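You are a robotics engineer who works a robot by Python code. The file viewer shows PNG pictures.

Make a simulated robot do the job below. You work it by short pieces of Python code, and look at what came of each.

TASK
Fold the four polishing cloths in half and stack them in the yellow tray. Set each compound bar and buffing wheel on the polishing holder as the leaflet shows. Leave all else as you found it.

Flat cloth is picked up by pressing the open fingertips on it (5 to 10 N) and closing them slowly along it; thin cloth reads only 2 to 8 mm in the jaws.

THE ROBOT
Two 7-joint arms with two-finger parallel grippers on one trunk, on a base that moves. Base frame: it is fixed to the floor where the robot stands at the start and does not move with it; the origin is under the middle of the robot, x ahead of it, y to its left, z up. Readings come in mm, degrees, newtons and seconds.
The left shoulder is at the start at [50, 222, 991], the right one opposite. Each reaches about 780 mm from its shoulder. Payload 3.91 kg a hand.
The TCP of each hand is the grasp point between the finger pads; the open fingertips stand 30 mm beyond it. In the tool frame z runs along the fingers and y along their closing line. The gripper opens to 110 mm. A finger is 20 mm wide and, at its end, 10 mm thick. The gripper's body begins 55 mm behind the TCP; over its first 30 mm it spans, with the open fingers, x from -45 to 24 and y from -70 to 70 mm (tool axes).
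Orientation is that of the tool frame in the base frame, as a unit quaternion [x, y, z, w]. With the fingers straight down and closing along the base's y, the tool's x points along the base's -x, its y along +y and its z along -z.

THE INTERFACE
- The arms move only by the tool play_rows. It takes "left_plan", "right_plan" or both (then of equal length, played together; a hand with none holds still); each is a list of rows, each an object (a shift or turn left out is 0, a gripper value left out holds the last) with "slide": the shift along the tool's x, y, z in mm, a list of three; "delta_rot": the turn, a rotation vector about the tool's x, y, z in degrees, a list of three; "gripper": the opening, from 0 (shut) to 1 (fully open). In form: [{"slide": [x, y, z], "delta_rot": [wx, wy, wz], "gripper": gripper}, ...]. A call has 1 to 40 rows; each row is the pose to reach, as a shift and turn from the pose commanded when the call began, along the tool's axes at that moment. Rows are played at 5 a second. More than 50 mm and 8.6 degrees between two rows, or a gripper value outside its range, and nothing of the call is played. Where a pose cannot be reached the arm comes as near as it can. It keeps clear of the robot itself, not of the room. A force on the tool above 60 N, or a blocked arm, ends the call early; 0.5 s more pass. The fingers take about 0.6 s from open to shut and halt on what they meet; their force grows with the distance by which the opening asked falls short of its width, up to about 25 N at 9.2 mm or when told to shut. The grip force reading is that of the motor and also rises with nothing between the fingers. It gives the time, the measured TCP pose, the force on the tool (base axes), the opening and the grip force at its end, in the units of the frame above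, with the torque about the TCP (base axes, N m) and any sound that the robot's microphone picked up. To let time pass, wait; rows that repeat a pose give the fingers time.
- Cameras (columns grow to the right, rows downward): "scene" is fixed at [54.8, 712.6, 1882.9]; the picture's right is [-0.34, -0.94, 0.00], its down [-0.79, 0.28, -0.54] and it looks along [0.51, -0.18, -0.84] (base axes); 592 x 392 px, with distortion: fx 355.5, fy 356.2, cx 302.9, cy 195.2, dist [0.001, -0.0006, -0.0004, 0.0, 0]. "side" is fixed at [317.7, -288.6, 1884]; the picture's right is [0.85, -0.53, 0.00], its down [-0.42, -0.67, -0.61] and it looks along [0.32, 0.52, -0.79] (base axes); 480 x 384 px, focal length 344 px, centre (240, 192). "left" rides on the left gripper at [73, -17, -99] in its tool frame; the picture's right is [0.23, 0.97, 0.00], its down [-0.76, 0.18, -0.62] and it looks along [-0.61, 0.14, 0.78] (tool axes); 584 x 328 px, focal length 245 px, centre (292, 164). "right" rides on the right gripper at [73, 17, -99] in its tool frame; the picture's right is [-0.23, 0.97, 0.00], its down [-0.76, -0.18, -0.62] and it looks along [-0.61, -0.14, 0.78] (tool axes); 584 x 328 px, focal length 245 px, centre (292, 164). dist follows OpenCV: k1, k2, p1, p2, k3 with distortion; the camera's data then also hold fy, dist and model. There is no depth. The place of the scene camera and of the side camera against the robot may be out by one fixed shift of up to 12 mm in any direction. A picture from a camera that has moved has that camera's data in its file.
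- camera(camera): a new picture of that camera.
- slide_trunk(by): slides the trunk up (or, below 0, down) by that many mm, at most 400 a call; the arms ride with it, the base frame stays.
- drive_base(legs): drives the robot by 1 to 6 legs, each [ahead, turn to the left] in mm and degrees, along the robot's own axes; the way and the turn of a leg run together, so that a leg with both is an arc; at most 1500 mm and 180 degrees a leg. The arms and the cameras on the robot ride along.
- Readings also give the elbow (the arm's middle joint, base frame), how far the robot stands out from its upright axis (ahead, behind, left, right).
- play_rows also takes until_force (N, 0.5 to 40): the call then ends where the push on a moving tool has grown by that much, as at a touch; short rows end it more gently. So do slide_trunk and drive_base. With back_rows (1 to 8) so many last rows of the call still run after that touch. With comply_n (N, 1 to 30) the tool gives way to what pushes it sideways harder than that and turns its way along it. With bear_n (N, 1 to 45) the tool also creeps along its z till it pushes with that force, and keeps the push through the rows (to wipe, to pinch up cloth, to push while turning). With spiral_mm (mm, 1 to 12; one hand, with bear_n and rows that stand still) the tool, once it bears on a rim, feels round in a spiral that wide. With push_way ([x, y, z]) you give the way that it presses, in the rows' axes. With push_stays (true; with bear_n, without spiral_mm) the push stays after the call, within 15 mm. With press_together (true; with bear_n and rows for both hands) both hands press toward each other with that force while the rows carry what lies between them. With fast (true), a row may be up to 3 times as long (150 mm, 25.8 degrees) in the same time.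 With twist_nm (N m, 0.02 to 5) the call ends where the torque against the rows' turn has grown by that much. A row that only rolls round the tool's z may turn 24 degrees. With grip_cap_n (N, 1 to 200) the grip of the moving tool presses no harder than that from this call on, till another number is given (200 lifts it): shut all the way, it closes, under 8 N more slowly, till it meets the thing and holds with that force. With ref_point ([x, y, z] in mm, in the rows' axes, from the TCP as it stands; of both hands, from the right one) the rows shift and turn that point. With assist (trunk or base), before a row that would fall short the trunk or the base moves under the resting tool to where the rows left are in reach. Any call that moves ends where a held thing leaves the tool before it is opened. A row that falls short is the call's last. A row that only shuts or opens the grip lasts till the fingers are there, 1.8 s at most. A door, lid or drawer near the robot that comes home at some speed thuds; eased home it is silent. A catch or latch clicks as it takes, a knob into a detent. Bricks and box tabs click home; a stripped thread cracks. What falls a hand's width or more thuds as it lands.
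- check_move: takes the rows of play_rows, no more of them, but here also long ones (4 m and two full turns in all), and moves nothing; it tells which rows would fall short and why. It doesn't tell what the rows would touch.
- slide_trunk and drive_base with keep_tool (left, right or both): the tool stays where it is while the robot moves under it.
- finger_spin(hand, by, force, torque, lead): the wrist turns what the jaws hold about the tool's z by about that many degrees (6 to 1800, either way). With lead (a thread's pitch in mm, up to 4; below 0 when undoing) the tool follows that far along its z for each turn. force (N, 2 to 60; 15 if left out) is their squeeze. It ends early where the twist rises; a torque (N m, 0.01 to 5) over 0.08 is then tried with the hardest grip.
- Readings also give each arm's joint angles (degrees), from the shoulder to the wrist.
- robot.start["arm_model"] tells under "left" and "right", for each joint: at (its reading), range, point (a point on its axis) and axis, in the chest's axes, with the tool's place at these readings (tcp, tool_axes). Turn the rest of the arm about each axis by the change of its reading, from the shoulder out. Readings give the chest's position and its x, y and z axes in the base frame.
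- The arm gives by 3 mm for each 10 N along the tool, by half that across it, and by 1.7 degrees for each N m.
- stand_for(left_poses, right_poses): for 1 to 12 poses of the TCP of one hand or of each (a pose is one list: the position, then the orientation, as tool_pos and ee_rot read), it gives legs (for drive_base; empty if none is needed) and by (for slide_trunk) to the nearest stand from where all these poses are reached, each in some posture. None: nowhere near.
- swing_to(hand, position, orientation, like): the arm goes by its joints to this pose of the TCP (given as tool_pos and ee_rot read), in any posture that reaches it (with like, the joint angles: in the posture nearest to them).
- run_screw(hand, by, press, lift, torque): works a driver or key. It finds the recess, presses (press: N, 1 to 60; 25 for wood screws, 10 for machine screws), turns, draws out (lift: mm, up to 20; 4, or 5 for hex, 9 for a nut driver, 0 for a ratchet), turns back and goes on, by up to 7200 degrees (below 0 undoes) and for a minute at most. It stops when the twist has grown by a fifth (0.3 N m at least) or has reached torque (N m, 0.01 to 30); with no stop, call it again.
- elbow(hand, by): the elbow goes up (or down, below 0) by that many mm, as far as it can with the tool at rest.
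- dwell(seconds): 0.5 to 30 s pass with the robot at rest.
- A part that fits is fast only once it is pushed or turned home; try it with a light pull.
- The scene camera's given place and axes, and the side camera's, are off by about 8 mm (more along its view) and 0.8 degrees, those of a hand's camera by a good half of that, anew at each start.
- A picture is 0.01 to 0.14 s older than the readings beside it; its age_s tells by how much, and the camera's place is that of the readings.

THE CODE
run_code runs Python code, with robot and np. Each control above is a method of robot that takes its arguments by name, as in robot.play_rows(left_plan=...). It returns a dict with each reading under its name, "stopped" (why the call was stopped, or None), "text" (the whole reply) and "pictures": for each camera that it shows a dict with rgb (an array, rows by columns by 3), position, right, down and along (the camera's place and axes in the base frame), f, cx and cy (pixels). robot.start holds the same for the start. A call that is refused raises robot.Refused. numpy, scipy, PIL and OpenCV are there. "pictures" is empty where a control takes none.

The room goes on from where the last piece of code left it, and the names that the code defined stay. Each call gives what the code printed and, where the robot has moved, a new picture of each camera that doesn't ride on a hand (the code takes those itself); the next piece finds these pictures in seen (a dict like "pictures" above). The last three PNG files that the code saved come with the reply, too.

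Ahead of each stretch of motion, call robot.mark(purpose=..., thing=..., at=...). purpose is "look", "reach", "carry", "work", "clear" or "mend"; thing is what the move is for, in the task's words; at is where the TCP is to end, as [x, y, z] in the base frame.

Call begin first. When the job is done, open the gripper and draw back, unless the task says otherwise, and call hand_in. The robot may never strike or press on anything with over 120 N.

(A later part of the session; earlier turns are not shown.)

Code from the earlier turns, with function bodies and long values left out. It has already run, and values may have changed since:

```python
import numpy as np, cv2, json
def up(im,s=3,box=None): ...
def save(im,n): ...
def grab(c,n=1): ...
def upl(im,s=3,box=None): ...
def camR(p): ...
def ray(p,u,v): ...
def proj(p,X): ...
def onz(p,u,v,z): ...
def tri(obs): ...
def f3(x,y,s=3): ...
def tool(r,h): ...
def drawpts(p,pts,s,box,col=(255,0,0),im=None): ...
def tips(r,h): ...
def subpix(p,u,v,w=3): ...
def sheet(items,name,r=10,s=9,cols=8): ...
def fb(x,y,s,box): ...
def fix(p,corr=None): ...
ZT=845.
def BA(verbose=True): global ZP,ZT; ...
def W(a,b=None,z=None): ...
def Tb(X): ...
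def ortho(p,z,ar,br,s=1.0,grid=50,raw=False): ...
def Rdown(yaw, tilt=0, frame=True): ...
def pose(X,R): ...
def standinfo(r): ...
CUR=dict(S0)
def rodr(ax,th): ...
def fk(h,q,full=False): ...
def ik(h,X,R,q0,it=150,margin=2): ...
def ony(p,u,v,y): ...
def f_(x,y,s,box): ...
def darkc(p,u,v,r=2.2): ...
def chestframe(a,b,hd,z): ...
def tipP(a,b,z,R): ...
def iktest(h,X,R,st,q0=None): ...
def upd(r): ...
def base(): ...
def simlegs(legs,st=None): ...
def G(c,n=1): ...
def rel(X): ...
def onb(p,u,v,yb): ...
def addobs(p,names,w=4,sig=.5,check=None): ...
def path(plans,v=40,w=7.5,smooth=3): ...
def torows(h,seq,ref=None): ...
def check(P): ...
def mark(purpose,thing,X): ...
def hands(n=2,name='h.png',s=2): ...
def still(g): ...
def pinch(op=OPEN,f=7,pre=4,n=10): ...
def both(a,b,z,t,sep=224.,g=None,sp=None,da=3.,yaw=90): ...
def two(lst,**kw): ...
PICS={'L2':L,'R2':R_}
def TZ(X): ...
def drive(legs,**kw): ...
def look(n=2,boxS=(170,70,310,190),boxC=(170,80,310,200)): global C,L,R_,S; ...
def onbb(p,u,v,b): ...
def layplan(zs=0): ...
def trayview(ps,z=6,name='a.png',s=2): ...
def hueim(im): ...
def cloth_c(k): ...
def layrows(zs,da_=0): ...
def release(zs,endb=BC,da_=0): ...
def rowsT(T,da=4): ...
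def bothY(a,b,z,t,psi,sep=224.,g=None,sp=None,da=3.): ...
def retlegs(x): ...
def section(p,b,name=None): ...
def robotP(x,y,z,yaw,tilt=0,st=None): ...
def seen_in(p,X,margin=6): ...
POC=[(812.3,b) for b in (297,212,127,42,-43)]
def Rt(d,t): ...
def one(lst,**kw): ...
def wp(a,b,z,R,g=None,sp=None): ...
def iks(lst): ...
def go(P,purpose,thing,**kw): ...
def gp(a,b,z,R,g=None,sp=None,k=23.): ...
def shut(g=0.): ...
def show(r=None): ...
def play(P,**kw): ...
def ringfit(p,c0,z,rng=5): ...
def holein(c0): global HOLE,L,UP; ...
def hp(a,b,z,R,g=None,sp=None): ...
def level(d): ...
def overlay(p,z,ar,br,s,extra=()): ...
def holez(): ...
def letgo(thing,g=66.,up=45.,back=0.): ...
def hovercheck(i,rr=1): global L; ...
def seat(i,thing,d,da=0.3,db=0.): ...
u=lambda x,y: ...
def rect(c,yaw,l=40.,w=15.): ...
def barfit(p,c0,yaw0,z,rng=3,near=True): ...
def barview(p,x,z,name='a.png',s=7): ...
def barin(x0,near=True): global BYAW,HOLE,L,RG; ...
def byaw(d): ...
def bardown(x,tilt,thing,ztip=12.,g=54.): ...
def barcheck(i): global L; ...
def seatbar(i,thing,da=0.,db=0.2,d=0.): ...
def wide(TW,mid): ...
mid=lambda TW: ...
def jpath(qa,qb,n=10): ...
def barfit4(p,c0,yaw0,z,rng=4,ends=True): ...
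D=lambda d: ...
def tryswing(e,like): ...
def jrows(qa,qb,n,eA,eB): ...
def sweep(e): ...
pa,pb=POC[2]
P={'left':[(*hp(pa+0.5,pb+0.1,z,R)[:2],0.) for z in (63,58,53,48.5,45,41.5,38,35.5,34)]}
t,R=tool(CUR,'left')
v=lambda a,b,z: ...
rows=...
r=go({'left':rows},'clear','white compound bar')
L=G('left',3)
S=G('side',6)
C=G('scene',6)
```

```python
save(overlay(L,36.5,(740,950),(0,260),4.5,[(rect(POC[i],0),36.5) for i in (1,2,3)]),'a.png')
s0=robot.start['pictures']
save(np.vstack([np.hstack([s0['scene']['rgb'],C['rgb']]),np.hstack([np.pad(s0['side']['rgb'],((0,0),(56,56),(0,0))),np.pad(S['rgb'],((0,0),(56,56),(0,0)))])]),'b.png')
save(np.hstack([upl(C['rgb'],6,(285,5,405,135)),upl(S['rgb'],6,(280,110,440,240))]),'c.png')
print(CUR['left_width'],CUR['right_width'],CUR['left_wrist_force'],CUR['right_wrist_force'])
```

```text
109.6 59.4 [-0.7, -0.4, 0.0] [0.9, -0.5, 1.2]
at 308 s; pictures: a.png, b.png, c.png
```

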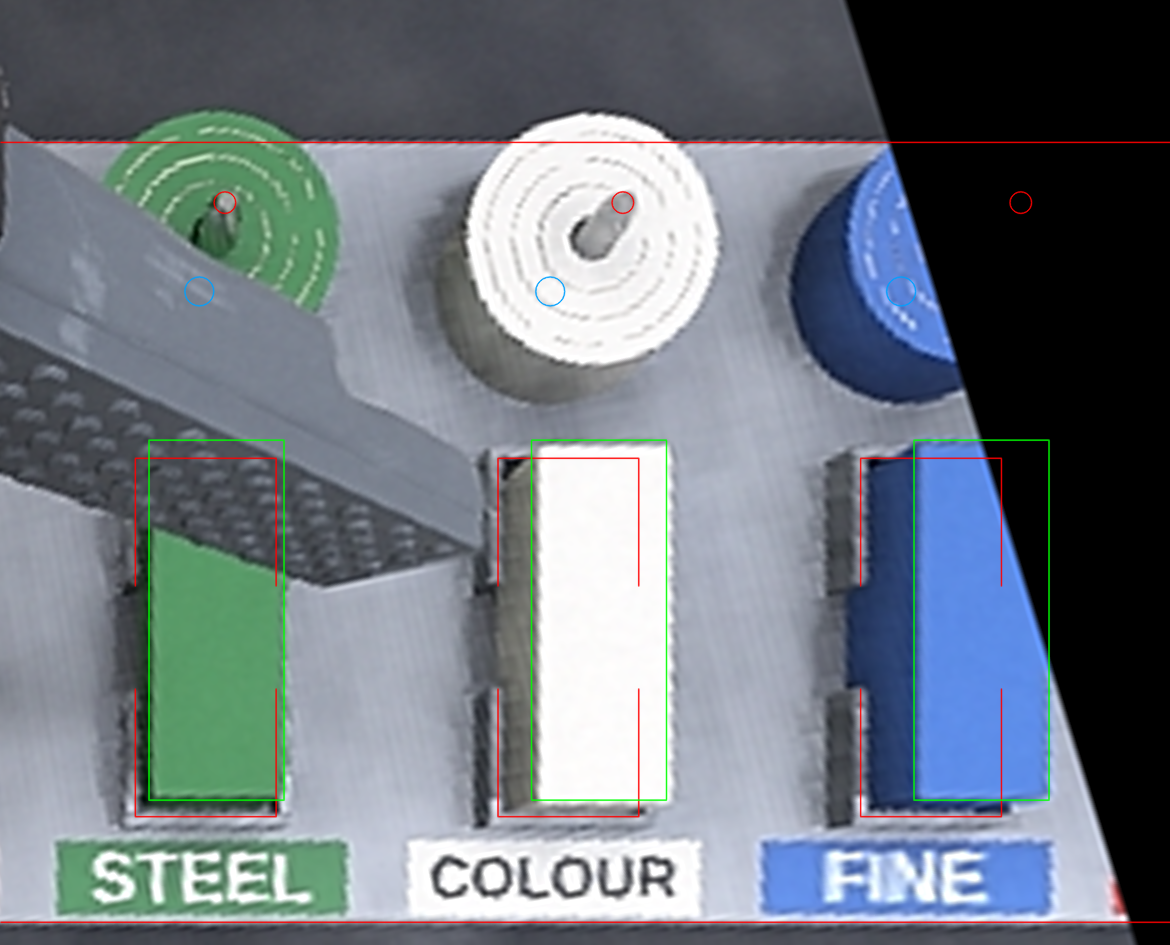

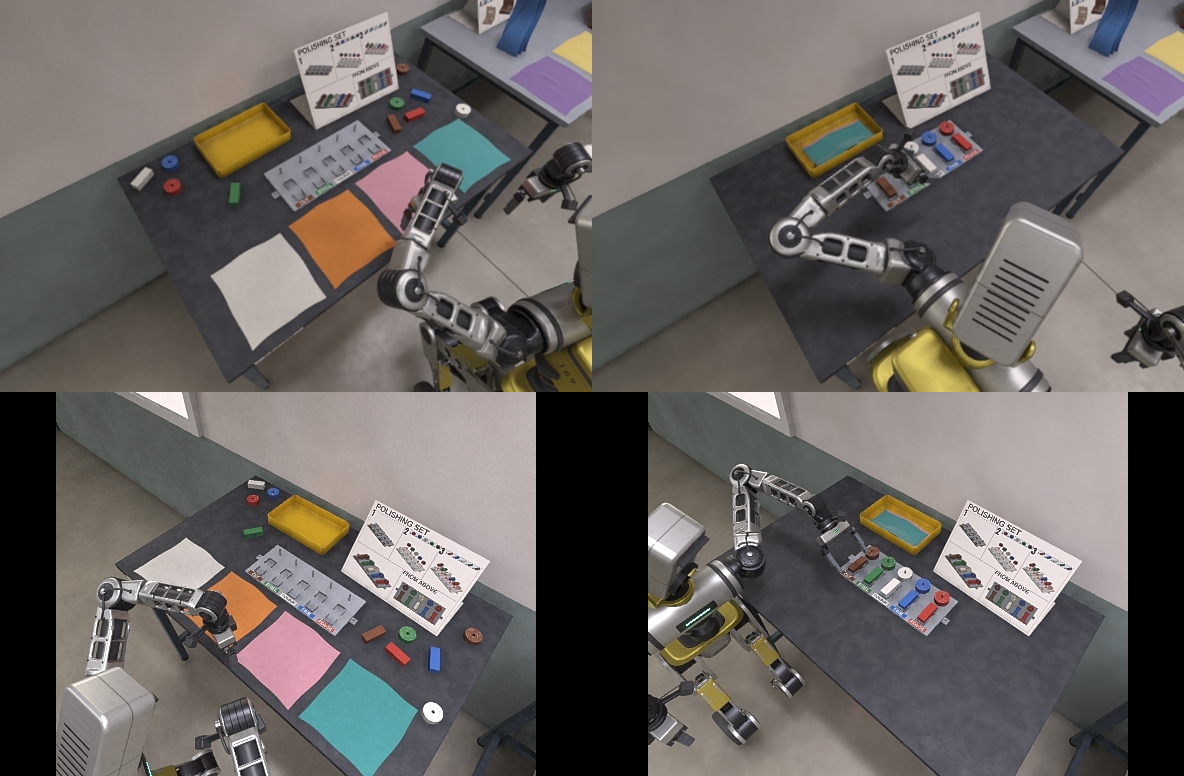

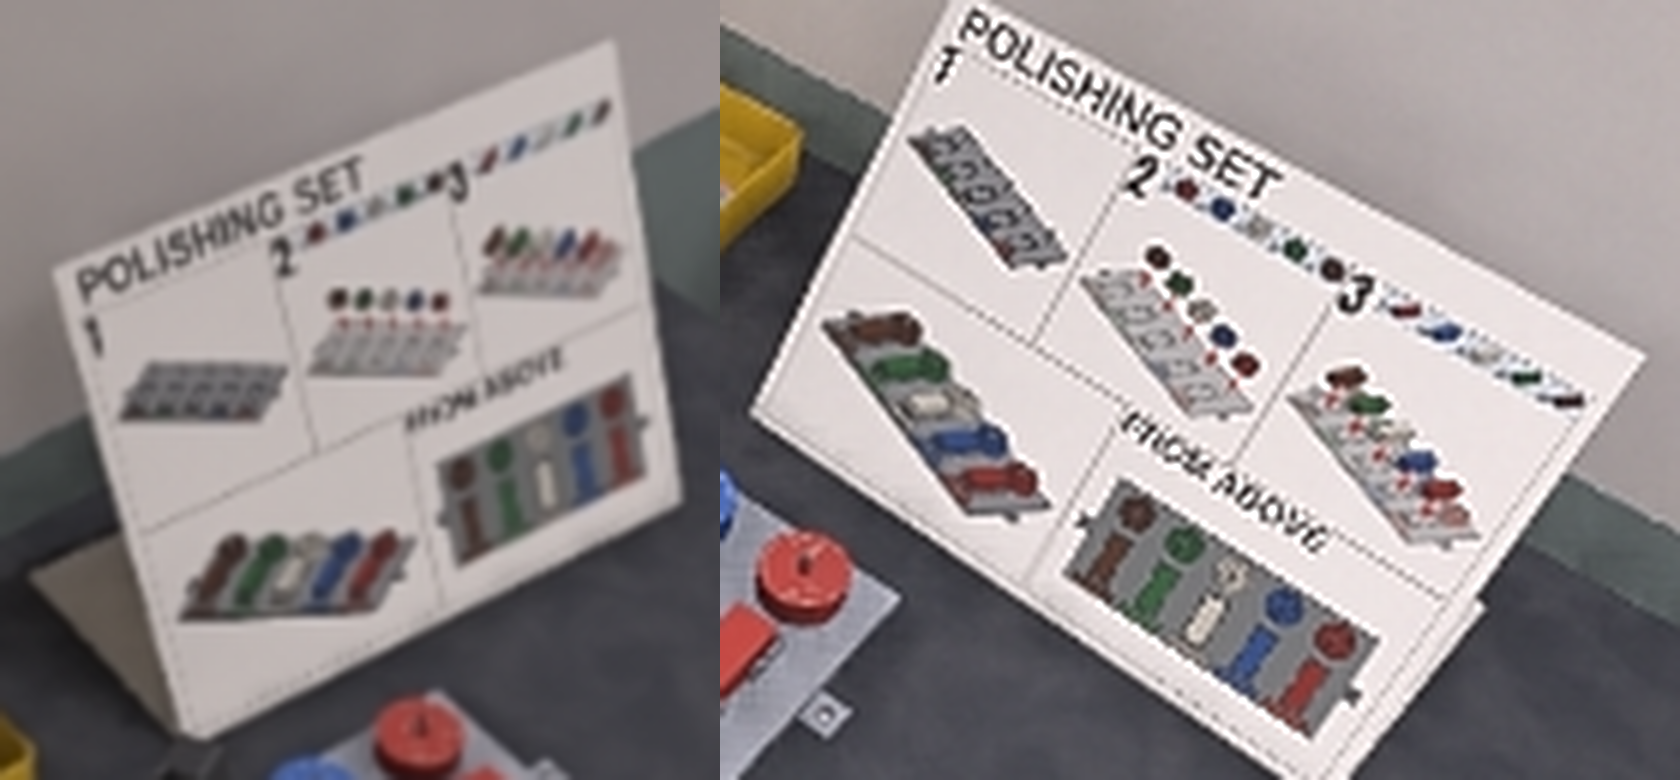

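Request:
hand_in()

```text
Handed in.
```

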